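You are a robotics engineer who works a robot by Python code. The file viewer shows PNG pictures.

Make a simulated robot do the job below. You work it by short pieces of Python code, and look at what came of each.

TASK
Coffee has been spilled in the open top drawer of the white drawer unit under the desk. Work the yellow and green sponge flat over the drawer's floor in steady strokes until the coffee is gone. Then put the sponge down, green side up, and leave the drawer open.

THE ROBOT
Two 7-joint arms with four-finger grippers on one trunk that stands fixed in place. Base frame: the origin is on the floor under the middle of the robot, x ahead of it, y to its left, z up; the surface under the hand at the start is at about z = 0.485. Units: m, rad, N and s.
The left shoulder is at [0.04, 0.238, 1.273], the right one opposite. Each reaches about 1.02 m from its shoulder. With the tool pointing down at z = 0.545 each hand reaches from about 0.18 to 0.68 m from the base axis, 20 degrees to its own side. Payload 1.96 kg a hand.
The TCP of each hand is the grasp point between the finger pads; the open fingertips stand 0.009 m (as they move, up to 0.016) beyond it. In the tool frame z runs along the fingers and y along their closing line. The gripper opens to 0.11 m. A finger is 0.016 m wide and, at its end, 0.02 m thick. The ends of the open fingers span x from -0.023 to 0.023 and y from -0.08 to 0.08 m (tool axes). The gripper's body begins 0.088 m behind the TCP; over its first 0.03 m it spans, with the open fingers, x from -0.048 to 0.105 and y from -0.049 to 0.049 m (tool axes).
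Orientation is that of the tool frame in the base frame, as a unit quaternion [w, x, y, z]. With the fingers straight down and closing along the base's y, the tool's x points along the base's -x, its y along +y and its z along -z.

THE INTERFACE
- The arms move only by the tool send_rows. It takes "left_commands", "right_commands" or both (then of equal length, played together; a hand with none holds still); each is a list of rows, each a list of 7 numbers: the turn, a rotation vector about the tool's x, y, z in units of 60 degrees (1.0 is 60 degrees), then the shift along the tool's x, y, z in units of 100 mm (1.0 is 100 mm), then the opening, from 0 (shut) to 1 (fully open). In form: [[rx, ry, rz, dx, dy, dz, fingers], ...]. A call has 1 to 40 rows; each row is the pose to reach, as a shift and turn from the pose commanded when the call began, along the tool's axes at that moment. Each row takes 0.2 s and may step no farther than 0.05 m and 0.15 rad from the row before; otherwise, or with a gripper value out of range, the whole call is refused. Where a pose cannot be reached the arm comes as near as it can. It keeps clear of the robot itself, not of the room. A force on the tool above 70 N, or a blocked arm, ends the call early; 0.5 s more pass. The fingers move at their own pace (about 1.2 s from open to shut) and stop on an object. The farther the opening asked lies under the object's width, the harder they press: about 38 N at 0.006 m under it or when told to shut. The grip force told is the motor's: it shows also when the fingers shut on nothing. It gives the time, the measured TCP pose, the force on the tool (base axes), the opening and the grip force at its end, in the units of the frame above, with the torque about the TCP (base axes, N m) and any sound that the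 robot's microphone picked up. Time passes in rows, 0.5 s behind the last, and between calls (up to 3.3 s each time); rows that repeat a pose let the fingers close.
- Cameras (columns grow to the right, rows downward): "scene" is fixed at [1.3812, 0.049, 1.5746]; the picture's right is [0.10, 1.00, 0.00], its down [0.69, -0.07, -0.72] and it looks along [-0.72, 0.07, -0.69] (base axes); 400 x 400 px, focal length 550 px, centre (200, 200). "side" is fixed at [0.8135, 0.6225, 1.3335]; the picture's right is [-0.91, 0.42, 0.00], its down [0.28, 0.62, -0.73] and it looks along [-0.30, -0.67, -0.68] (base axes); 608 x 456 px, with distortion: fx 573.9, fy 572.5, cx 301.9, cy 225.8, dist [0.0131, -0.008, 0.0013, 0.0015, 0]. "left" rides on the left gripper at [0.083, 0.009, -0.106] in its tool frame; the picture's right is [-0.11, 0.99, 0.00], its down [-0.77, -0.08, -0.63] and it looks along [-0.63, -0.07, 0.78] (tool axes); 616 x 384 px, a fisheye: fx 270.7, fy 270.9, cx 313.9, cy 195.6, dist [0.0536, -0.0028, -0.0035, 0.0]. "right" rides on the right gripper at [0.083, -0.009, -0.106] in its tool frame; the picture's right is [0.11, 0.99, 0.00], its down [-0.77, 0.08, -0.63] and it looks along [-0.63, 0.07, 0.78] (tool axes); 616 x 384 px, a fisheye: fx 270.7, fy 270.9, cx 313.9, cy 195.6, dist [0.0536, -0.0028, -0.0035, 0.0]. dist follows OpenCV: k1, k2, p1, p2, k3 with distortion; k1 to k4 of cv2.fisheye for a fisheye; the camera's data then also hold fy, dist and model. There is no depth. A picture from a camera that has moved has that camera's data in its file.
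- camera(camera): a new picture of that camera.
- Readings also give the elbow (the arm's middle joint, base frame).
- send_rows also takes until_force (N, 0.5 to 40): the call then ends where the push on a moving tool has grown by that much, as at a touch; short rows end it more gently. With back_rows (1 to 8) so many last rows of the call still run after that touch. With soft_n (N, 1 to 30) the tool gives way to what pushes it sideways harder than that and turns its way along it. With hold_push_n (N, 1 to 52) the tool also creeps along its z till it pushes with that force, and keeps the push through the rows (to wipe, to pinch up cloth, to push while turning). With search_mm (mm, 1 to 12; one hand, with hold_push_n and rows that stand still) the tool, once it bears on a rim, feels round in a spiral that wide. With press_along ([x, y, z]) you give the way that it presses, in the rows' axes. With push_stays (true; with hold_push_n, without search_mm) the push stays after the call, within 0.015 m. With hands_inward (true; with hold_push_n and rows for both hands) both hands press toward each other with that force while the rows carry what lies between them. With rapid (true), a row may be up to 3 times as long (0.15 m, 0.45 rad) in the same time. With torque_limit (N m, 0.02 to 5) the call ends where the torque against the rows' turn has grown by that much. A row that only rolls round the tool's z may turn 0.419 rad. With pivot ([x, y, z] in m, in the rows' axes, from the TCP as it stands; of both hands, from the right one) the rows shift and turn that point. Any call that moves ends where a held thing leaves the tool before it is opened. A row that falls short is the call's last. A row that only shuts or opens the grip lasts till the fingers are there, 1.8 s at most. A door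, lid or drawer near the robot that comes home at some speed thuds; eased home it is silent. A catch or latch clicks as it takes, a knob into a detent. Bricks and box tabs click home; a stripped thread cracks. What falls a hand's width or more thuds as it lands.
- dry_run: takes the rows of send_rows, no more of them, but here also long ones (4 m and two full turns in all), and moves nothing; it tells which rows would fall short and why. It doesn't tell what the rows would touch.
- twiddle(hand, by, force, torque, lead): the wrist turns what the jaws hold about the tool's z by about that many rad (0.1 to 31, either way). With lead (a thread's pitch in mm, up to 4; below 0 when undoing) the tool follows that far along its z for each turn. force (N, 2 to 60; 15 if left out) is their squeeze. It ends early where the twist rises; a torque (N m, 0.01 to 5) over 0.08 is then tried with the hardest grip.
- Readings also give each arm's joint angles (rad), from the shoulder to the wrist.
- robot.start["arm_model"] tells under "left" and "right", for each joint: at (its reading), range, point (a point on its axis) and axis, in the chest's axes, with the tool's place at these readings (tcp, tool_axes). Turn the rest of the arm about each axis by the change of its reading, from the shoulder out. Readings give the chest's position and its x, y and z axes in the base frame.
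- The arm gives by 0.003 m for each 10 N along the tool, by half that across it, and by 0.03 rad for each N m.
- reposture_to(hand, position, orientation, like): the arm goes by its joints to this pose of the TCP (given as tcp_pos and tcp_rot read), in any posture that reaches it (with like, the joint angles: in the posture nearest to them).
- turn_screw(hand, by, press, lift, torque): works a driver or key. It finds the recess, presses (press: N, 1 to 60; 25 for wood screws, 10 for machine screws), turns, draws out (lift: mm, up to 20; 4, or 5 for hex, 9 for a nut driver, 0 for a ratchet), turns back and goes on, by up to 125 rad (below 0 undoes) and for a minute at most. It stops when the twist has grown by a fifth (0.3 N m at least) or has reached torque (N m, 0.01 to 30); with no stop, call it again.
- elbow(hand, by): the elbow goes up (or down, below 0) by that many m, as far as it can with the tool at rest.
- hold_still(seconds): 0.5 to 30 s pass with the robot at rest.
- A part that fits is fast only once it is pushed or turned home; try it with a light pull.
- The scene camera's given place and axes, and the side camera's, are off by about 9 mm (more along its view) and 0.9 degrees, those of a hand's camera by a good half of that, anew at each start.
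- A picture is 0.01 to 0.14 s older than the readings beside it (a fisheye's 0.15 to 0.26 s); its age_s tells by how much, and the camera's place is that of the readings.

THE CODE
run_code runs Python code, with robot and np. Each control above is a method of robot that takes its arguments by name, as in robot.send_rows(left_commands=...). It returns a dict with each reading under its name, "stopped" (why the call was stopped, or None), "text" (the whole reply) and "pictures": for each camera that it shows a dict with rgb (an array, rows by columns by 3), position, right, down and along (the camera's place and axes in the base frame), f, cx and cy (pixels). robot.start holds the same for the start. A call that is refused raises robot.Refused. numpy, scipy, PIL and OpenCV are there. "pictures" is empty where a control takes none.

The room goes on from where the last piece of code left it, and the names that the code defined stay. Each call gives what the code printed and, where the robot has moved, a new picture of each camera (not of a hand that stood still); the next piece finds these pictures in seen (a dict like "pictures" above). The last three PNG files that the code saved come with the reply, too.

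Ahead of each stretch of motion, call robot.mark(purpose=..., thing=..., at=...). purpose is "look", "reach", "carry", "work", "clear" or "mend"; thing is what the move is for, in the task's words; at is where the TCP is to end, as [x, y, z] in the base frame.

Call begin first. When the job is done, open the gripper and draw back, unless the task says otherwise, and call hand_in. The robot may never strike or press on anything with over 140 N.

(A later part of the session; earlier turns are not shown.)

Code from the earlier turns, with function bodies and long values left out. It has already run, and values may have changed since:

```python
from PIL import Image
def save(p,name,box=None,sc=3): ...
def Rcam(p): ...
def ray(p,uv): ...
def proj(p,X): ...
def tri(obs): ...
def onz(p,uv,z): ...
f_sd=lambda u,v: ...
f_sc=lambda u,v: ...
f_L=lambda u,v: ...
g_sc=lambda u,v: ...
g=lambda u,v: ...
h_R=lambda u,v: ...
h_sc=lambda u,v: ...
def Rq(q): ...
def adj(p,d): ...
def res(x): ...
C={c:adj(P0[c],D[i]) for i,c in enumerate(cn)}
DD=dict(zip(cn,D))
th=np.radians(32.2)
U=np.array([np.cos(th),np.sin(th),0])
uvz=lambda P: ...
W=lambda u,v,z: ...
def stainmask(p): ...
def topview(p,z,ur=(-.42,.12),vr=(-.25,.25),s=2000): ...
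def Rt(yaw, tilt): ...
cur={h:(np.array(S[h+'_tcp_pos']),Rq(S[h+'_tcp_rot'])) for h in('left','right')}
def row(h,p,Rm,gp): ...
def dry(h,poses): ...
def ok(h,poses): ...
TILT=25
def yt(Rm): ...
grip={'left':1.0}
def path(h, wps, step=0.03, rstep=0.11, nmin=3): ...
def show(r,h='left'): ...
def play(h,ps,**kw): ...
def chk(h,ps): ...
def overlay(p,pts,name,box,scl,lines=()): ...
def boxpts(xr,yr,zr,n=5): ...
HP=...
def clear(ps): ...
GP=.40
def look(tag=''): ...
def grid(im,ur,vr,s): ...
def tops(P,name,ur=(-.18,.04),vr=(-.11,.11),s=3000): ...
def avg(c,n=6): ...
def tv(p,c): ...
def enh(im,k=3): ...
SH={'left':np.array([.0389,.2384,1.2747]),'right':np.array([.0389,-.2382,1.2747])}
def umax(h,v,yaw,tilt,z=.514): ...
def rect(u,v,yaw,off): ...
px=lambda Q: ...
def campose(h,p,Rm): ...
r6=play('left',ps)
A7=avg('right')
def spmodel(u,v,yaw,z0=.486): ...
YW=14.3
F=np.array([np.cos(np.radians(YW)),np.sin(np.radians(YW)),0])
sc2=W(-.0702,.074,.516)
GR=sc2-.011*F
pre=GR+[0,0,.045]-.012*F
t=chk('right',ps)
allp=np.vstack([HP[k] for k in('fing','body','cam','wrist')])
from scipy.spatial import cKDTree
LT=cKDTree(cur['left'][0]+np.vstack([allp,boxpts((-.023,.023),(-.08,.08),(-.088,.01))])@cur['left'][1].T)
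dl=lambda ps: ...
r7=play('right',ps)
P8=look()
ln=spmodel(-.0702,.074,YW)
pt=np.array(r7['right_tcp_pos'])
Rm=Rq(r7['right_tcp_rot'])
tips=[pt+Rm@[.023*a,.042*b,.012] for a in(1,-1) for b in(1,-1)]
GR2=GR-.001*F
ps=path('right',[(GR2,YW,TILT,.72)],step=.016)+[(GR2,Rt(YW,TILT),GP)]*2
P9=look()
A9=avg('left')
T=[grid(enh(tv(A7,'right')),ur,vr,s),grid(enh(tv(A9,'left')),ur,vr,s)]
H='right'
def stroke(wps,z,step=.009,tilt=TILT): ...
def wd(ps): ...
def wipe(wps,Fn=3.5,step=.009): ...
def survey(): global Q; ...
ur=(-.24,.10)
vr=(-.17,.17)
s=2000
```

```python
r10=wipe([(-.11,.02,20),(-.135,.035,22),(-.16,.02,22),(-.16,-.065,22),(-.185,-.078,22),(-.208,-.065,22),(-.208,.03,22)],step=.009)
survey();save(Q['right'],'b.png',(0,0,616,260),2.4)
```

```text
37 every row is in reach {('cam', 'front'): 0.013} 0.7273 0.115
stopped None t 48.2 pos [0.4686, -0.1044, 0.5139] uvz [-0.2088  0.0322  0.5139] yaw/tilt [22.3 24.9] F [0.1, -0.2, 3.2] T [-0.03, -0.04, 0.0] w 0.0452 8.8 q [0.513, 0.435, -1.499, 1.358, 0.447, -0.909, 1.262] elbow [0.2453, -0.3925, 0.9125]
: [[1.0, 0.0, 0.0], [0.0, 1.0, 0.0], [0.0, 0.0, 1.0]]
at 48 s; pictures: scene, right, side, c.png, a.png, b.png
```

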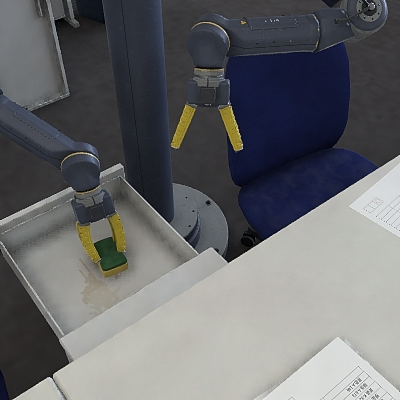

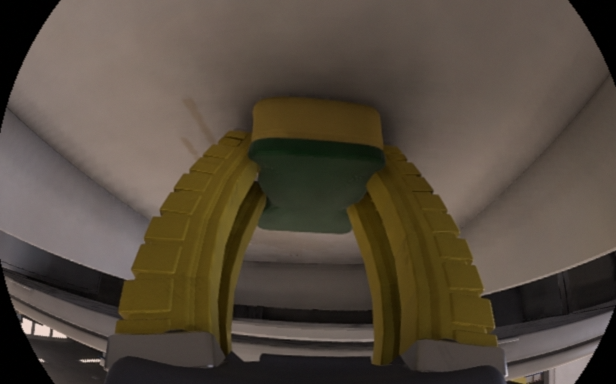

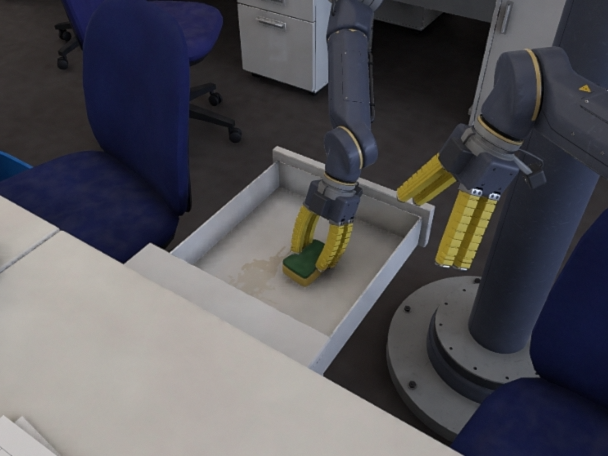

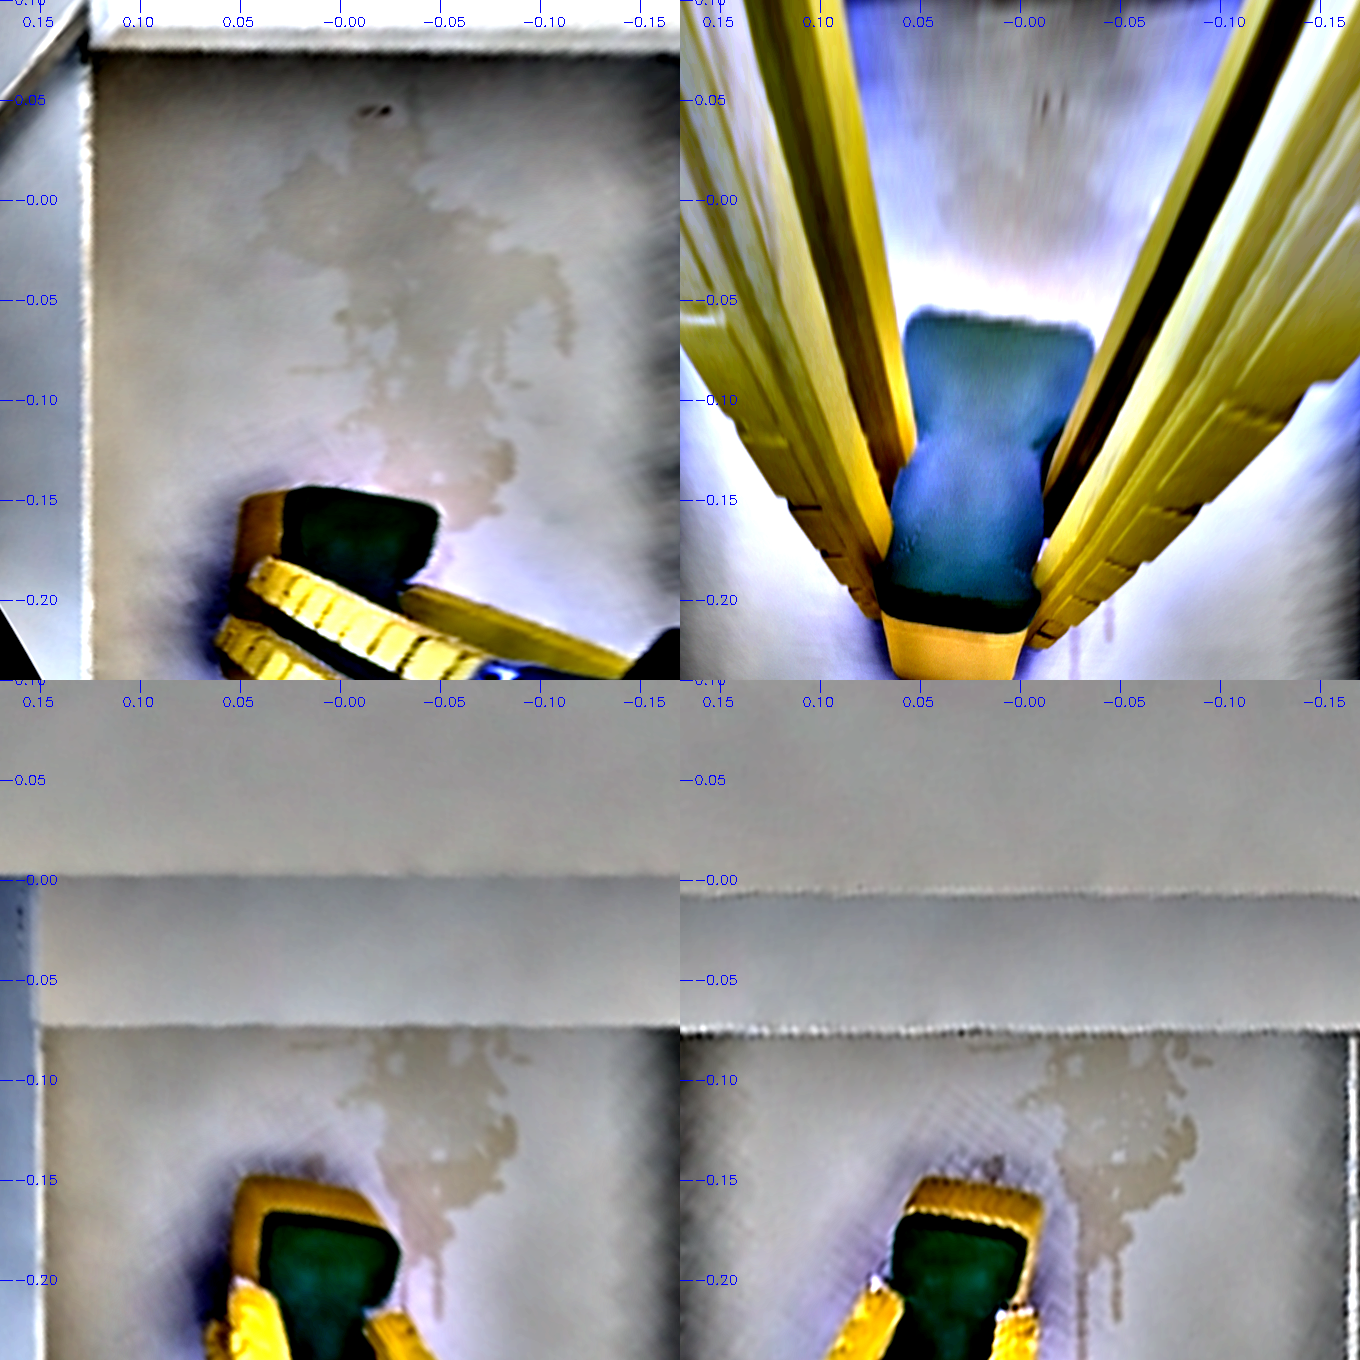

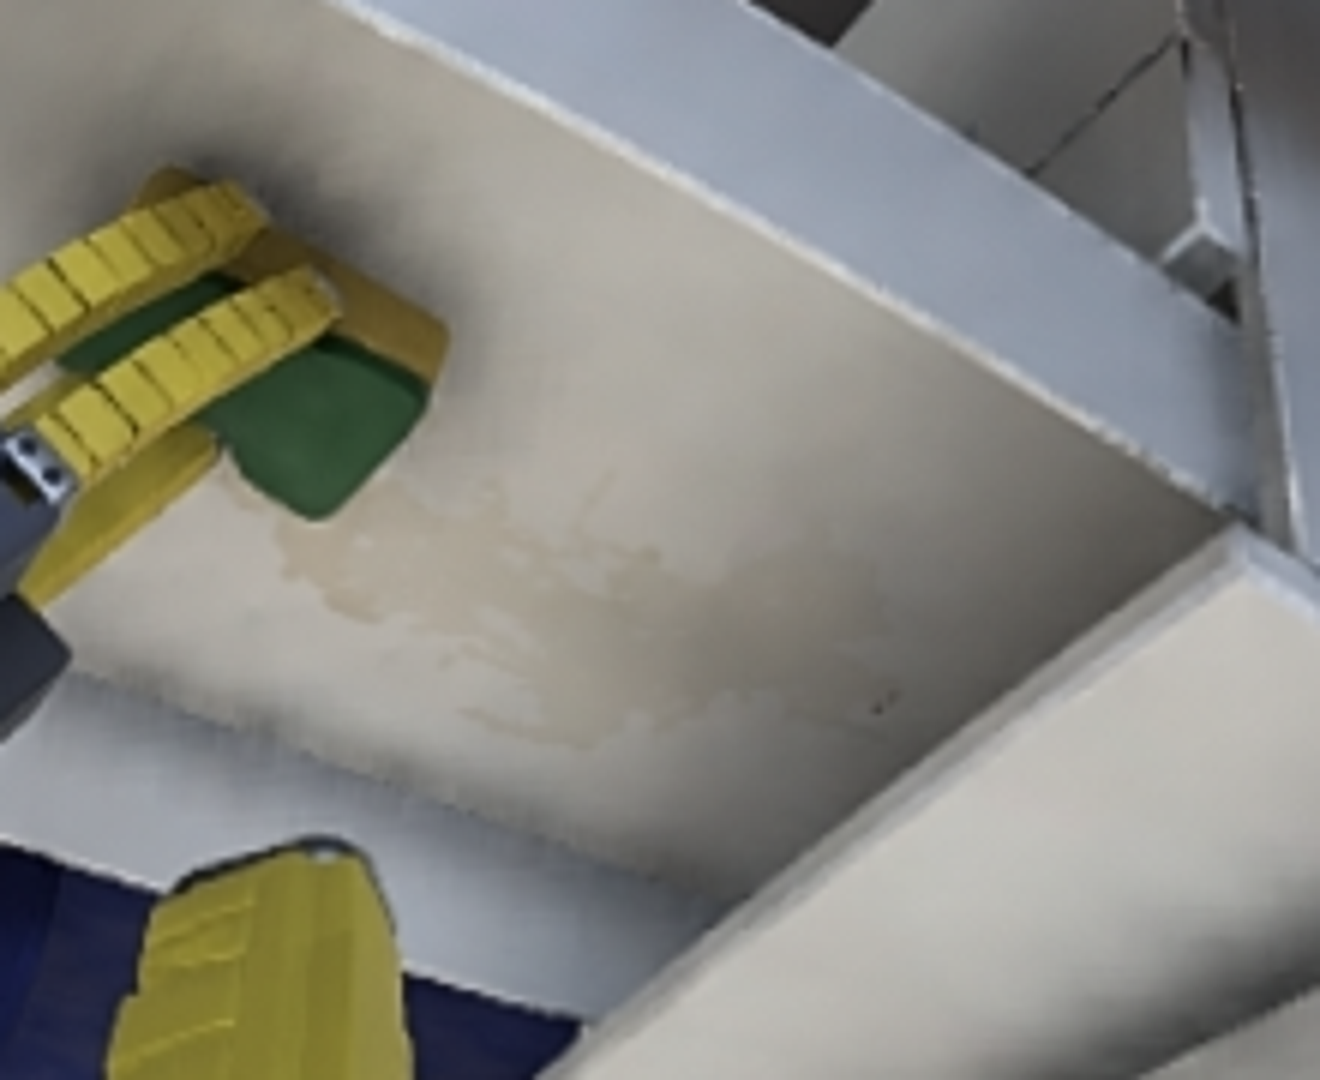

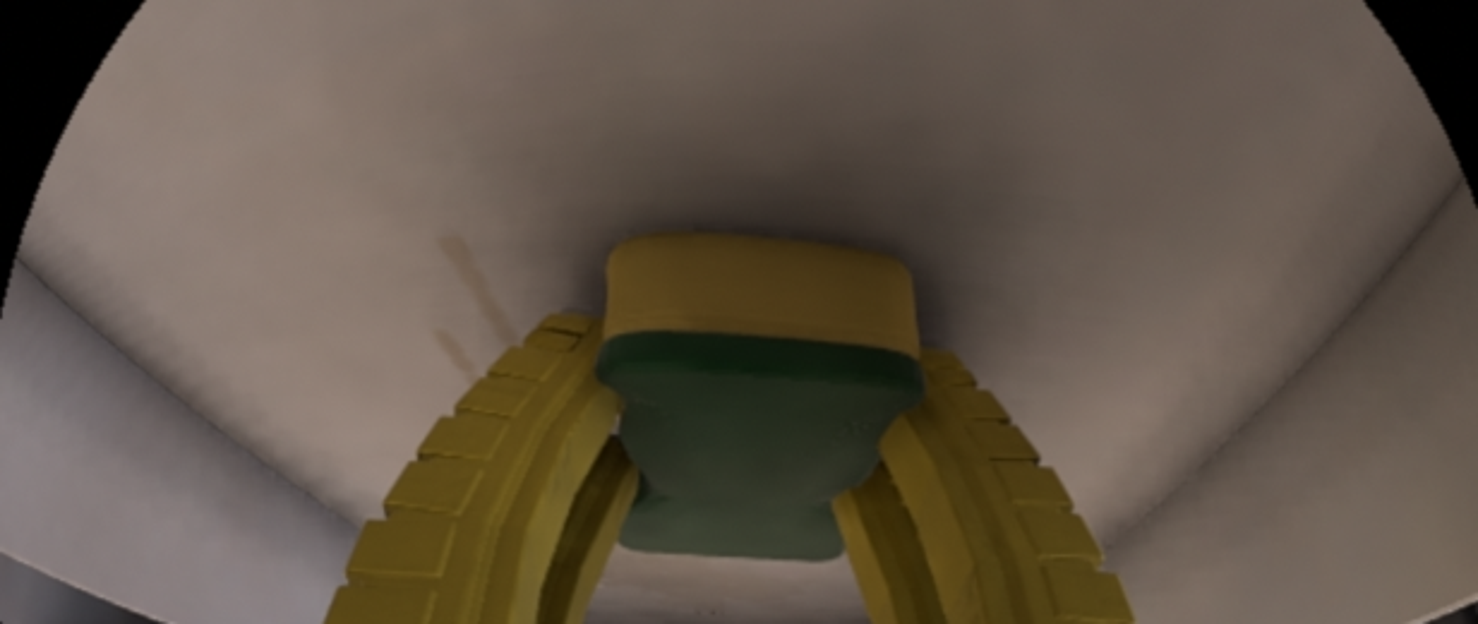

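```python
for tl in(25,26):
  for v in(.04,.02,.005,-.01,-.025,-.04):
    best=None
    for yaw in range(10,36,2):
        Rm=Rt(yaw,tl)
        for u in np.arange(.01,-.04,-.001):
            p=W(u,v,.513)
            if wd([(p,Rm,0)])>.788: continue
            if min(list(clear([(p,Rm,0)]).values())+[1])<.008: continue
            a=np.radians(yaw)-th;Fv=np.array([np.cos(a),np.sin(a)]);mg=.06-(np.array([.045,-.022])-[u,v])@Fv
            if best is None or mg>best[0]: best=(round(mg,4),round(u,3),yaw)
            break
    print(tl,v,best)
```

```text
25 0.04 (np.float64(0.012), np.float64(-0.005), 34)
25 0.02 (np.float64(0.0113), np.float64(-0.005), 34)
25 0.005 (np.float64(0.008), np.float64(-0.006), 30)
25 -0.01 (np.float64(0.005), np.float64(-0.009), 26)
25 -0.025 (np.float64(0.0034), np.float64(-0.013), 22)
25 -0.04 (np.float64(0.0043), np.float64(-0.017), 18)
26 0.04 (np.float64(0.013), np.float64(-0.004), 34)
26 0.02 (np.float64(0.0123), np.float64(-0.004), 34)
26 0.005 (np.float64(0.0099), np.float64(-0.005), 32)
26 -0.01 (np.float64(0.0063), np.float64(-0.008), 28)
26 -0.025 (np.float64(0.005), np.float64(-0.011), 24)
26 -0.04 (np.float64(0.0053), np.float64(-0.016), 18)
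at 48 s; pictures: none, as the robot has not moved
```

```python
ps=stroke([(-.03,.052,31),(-.006,.042,33),(-.005,.005,32),(-.008,-.01,28),(-.012,-.025,24),(-.02,-.045,17),(-.036,-.075,11),(-.056,-.095,10),(-.09,-.075,13)],cur[H][0][2],.0102,25.7)
low=[(np.r_[p[:2],.513],a,b) for p,a,b in ps];t=chk(H,low);c=clear(low);print(len(ps),t,c,wd(low),dl(ps))
assert 'every row' in t and min(c.values())>=.007 and dl(ps)>.03
robot.mark(purpose='work',thing='coffee on the drawer floor',at=[float(x) for x in ps[-1][0]])
r11=play(H,ps,hold_push_n=4,press_along=[float(x) for x in cur[H][1].T@[0,0,-1]]);print(r11['text'].split('chest axes')[1])
survey()
```

```text
39 every row is in reach {('fing', 'unit'): 0.009, ('fing', 'wR'): 0.026, ('body', 'unit'): 0.013, ('cam', 'front'): 0.022, ('sponge', 'wR'): 0.032} 0.7882991427638711 0.10048278736405915
stopped None t 56.6 pos [0.6286, -0.1309, 0.5126] uvz [-0.0875 -0.0755  0.5126] yaw/tilt [13.  25.8] F [2.2, -0.1, 4.6] T [-0.03, -0.04, 0.0] w 0.0452 9.0 q [0.71, 0.25, -1.531, 0.836, 0.719, -0.653, 1.042] elbow [0.3256, -0.3128, 0.9398]
: [[1.0, 0.0, 0.0001], [0.0, 1.0, 0.0], [-0.0001, 0.0, 1.0]]
at 57 s; pictures: scene, right, side, c.png, a.png
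```

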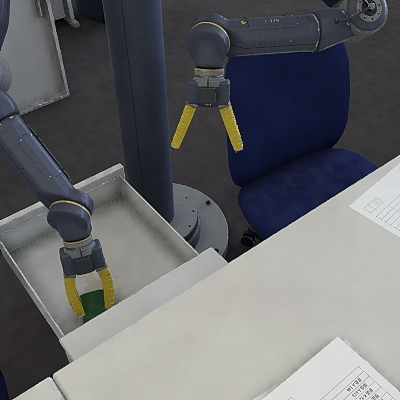

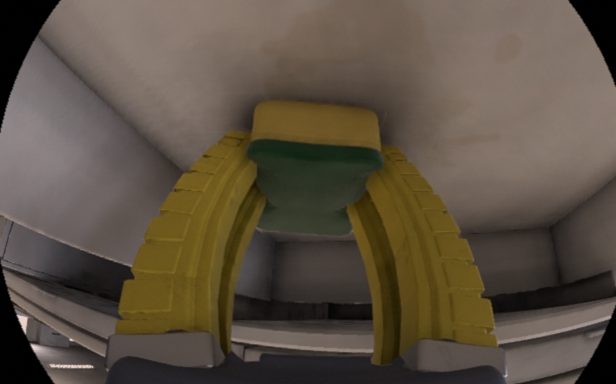

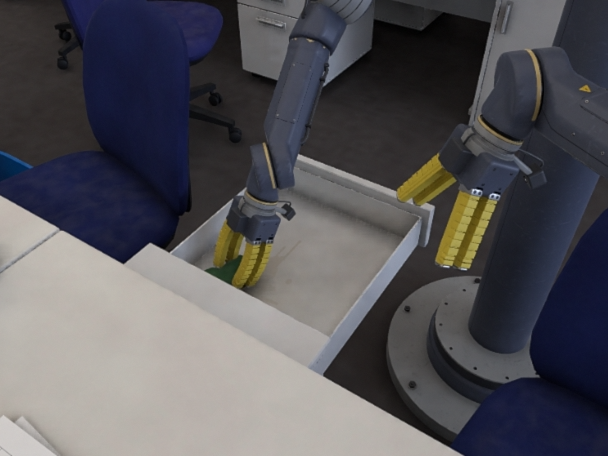

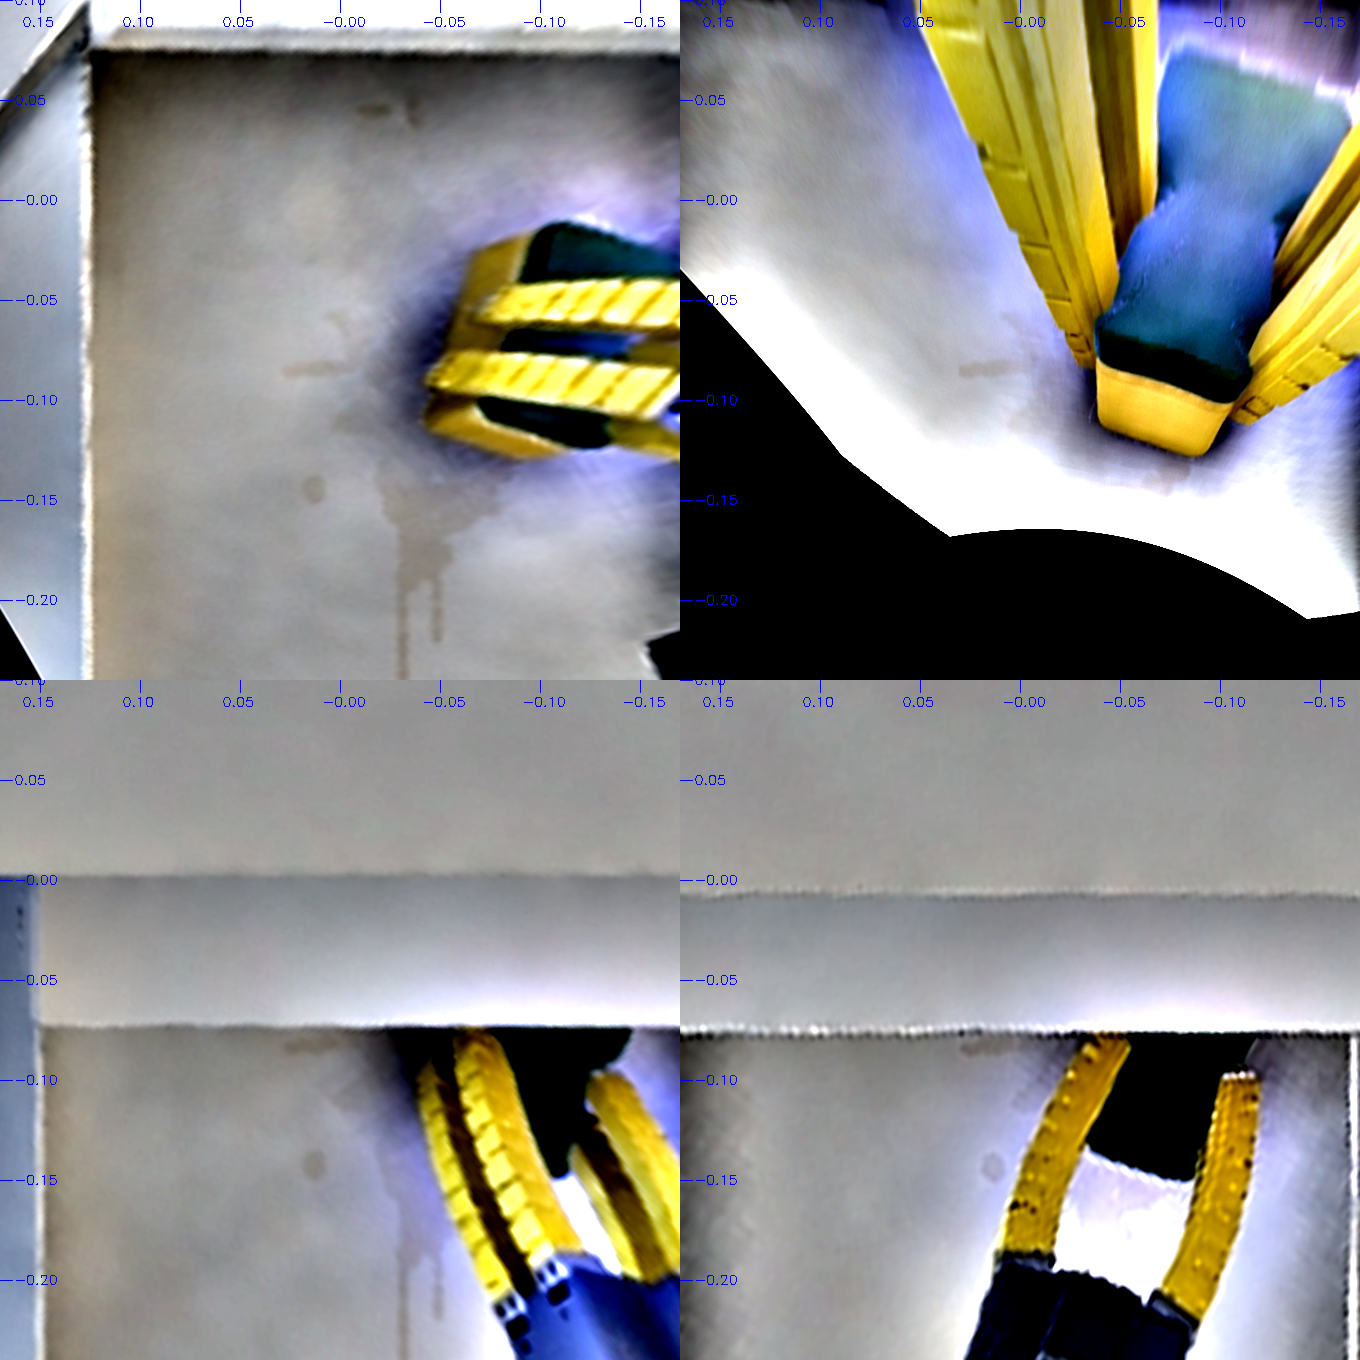

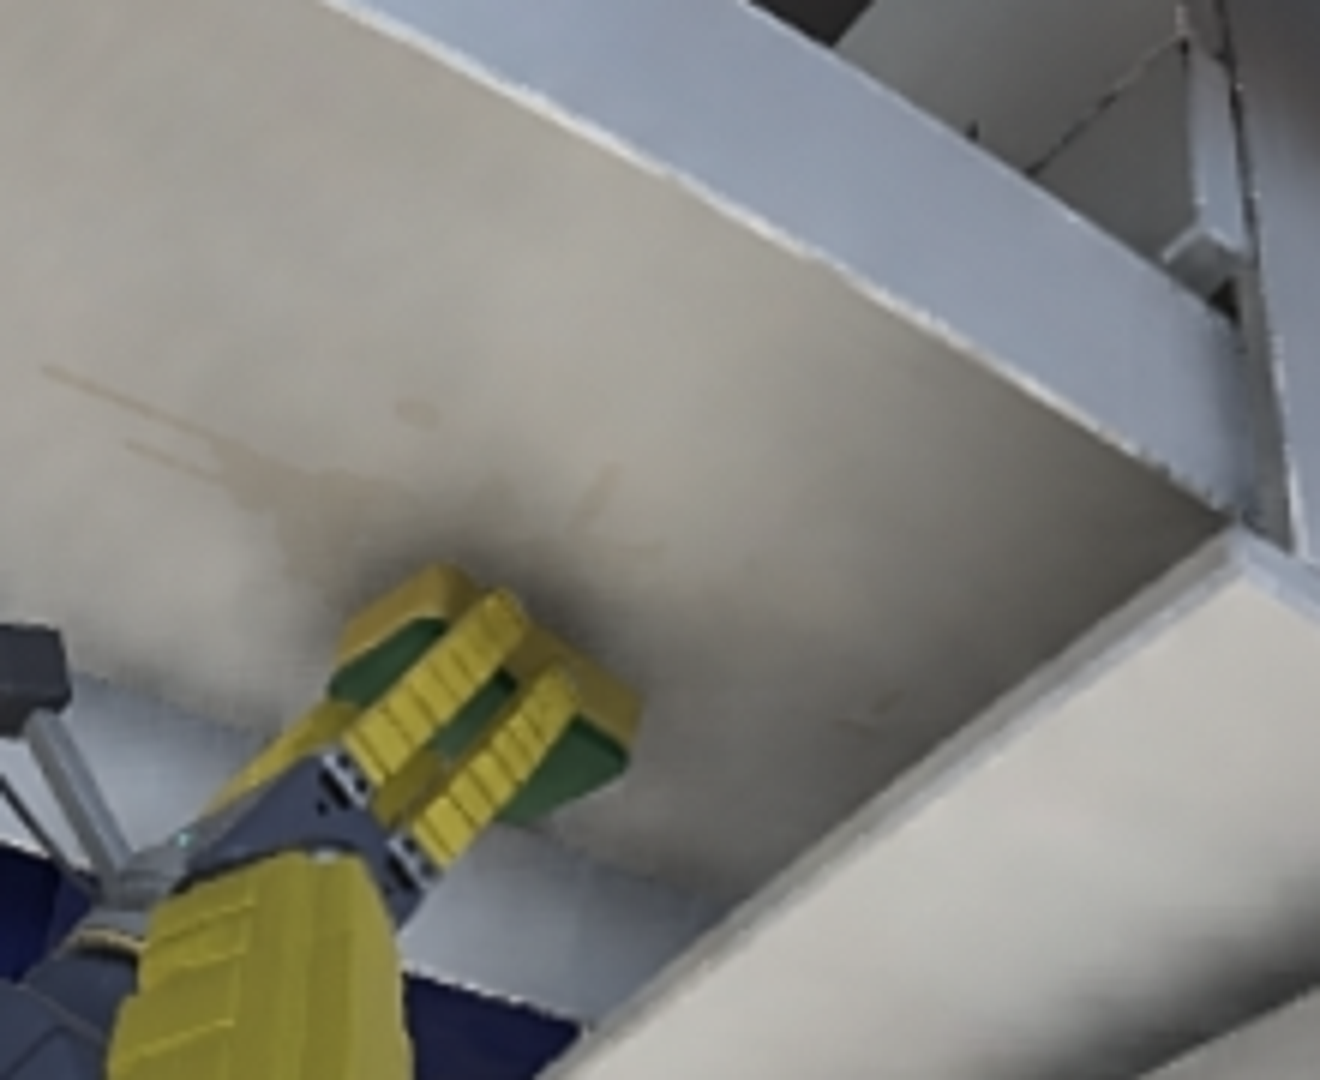

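```python
r12=wipe([(-.09,.015,20),(-.12,.025,22),(-.15,.012,22),(-.15,-.06,22),(-.18,-.07,22),(-.209,-.055,22),(-.209,.03,22)],Fn=4,step=.0105)
ur=(-.36,.10);vr=(-.18,.18);s=1500
survey();save(Q['right'],'b.png',(0,0,616,290),2.4)
```

```text
36 every row is in reach {('cam', 'front'): 0.012} 0.7474 0.12
stopped None t 64.3 pos [0.4701, -0.1077, 0.5122] uvz [-0.2093  0.0286  0.5122] yaw/tilt [22.2 25. ] F [0.5, -1.5, 4.2] T [-0.06, -0.03, -0.05] w 0.0452 8.8 q [0.461, 0.431, -1.41, 1.358, 0.436, -0.922, 1.199] elbow [0.2307, -0.3963, 0.9041]
: [[1.0, 0.0, 0.0001], [0.0, 1.0, 0.0], [-0.0001, 0.0, 1.0]]
at 64 s; pictures: scene, right, side, c.png, a.png, b.png
```

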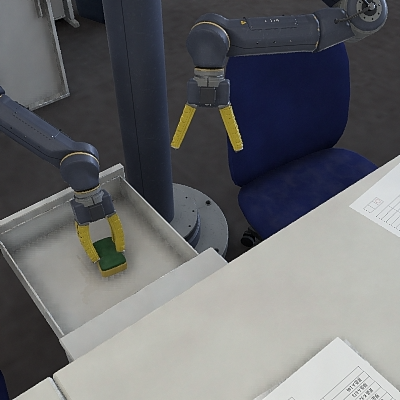

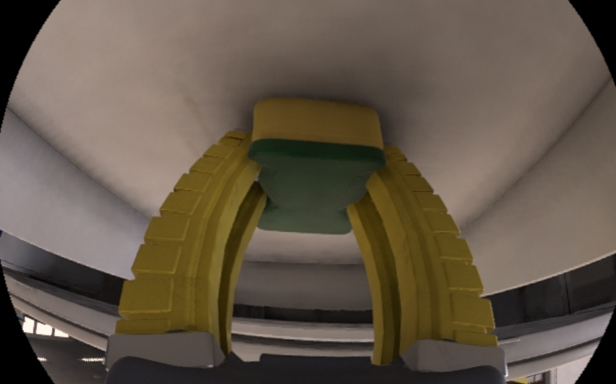

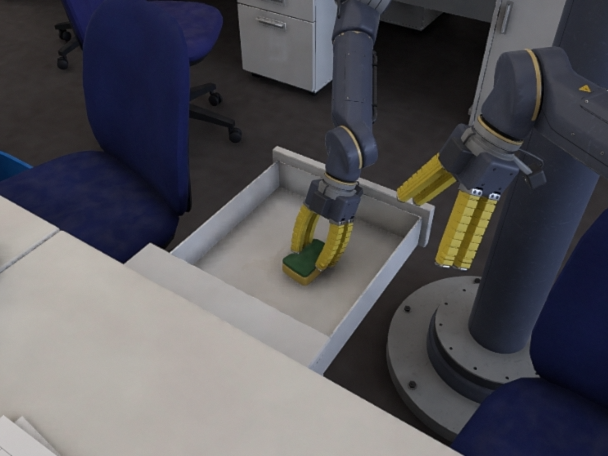

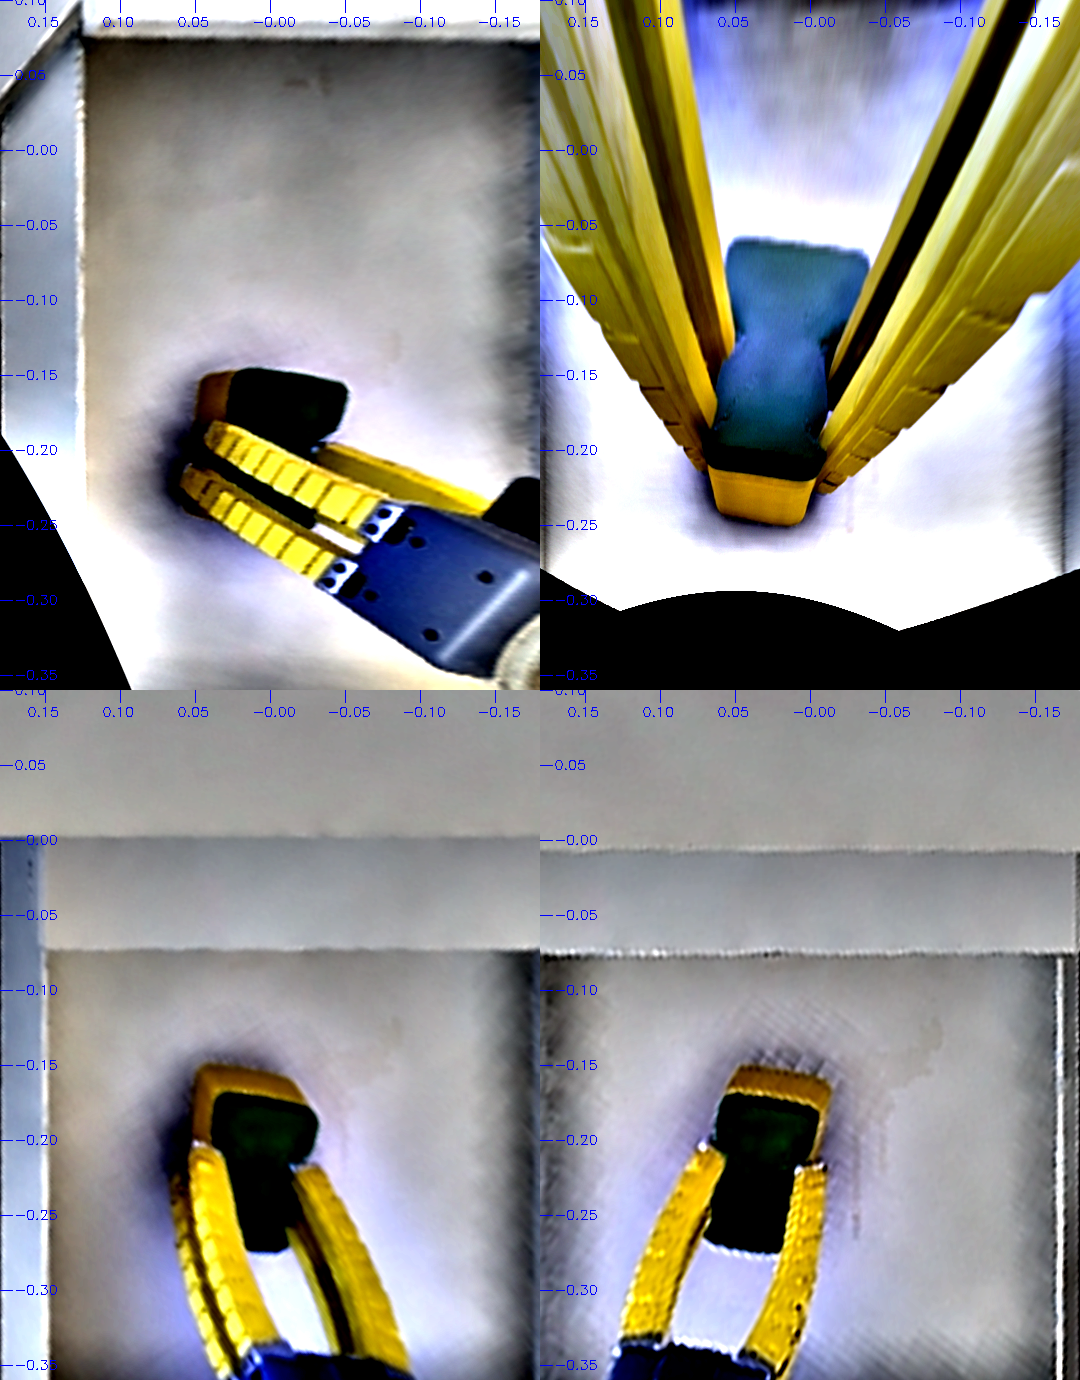

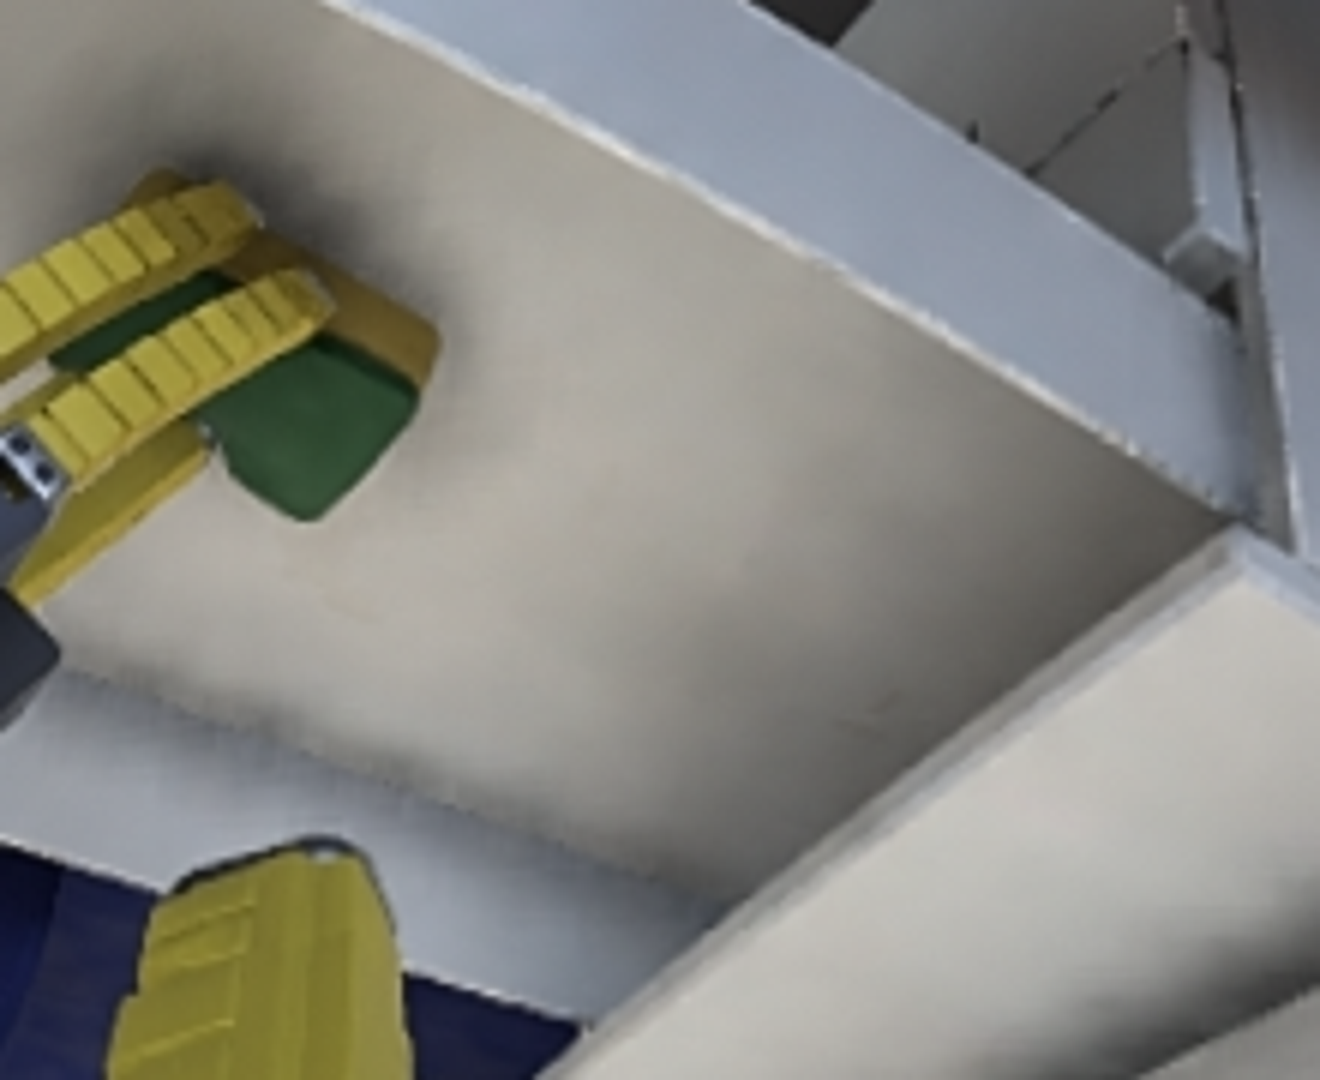

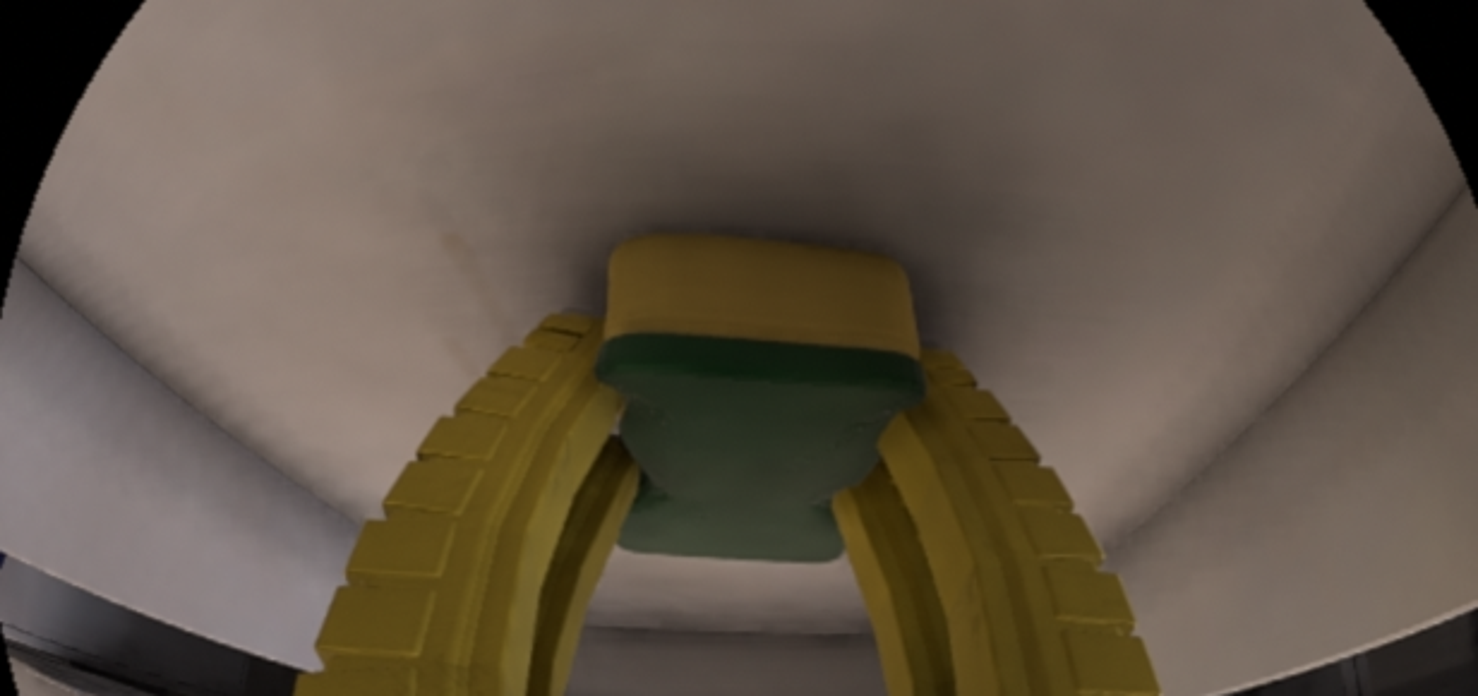

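```python
print('desk edge',uvz(onz(C['scene'],f_sc(440,385),.70)),uvz(onz(C['scene'],f_sc(1045,3),.70)))
pc=cur[H][0]
def backpath(u,v):
    return path(H,[(pc+[0,0,.04]+.012*U,23,25,GP),(W(-.14,.04,.67),26,25,GP),(W(-.02,.075,.765),30,25,GP),(W(u-.04,v-.01,.772),32,25,GP),(W(u,v,.742),32.3,25,GP)],step=.035)
for u,v in[(.16,.148),(.16,.135),(.16,.12),(.155,.12),(.16,.10)]:
    ps=backpath(u,v);e=[(W(u,v,.727),Rt(32.3,25),GP)];print(u,v,len(ps),chk(H,ps+e),round(wd(e),4),round(dl(ps),3),clear(ps[:-4]))
```

```text
desk edge [0.1205 0.1423 0.7   ] [0.1206 0.3302 0.7   ]
0.16 0.148 19 every row is in reach 0.7855 0.095 {('cam', 'front'): 0.013}
0.16 0.135 19 every row is in reach 0.7856 0.096 {('cam', 'front'): 0.013}
0.16 0.12 19 every row is in reach 0.786 0.096 {('cam', 'front'): 0.013}
0.155 0.12 19 every row is in reach 0.7815 0.096 {('cam', 'front'): 0.013}
0.16 0.1 19 every row is in reach 0.7869 0.095 {('cam', 'front'): 0.013}
at 64 s; pictures: scene, side
```

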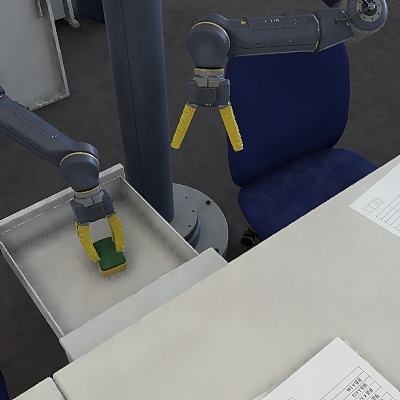

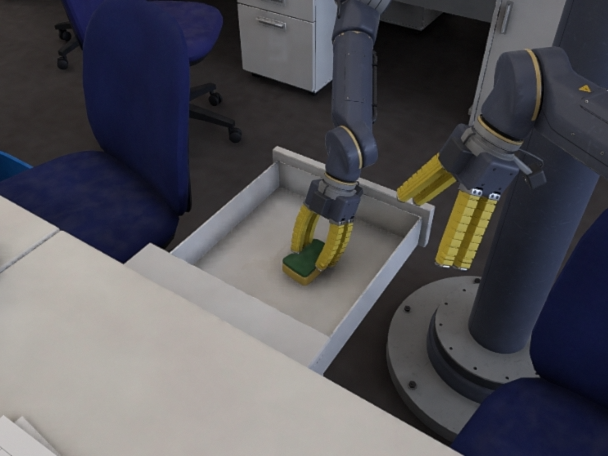

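```python
ps=backpath(.161,.132);assert 'every row' in chk(H,ps)
robot.mark(purpose='carry',thing='yellow and green sponge',at=[float(x) for x in W(.161,.132,.729)])
r13=play(H,ps)
ur=(-.39,.10);vr=(-.19,.19);s=1500
survey();save(Q['left'],'a.png',(30,0,350,200),4.5);save(Q['side'],'b.png',(150,140,440,370),5)
```

```text
stopped None t 68.4 pos [0.727, 0.1774, 0.7423] uvz [0.16   0.133  0.7423] yaw/tilt [32.2 25. ] F [-1.6, 0.3, -0.4] T [-0.01, 0.03, 0.0] w 0.0446 8.3 q [1.009, -0.271, -1.281, 0.515, 1.086, -1.033, 0.562] elbow [0.4009, -0.0899, 1.0589]
code19:8: RuntimeWarning: invalid value encountered in divide
  f=im.astype(np.float32);b=cv2.GaussianBlur(f,(0,0),70);return np.clip(150+(f/b-1)*150*k,0,255).astype(np.uint8)
code19:8: RuntimeWarning: invalid value encountered in cast
  f=im.astype(np.float32);b=cv2.GaussianBlur(f,(0,0),70);return np.clip(150+(f/b-1)*150*k,0,255).astype(np.uint8)
at 68 s; pictures: scene, right, side, c.png, a.png, b.png
```

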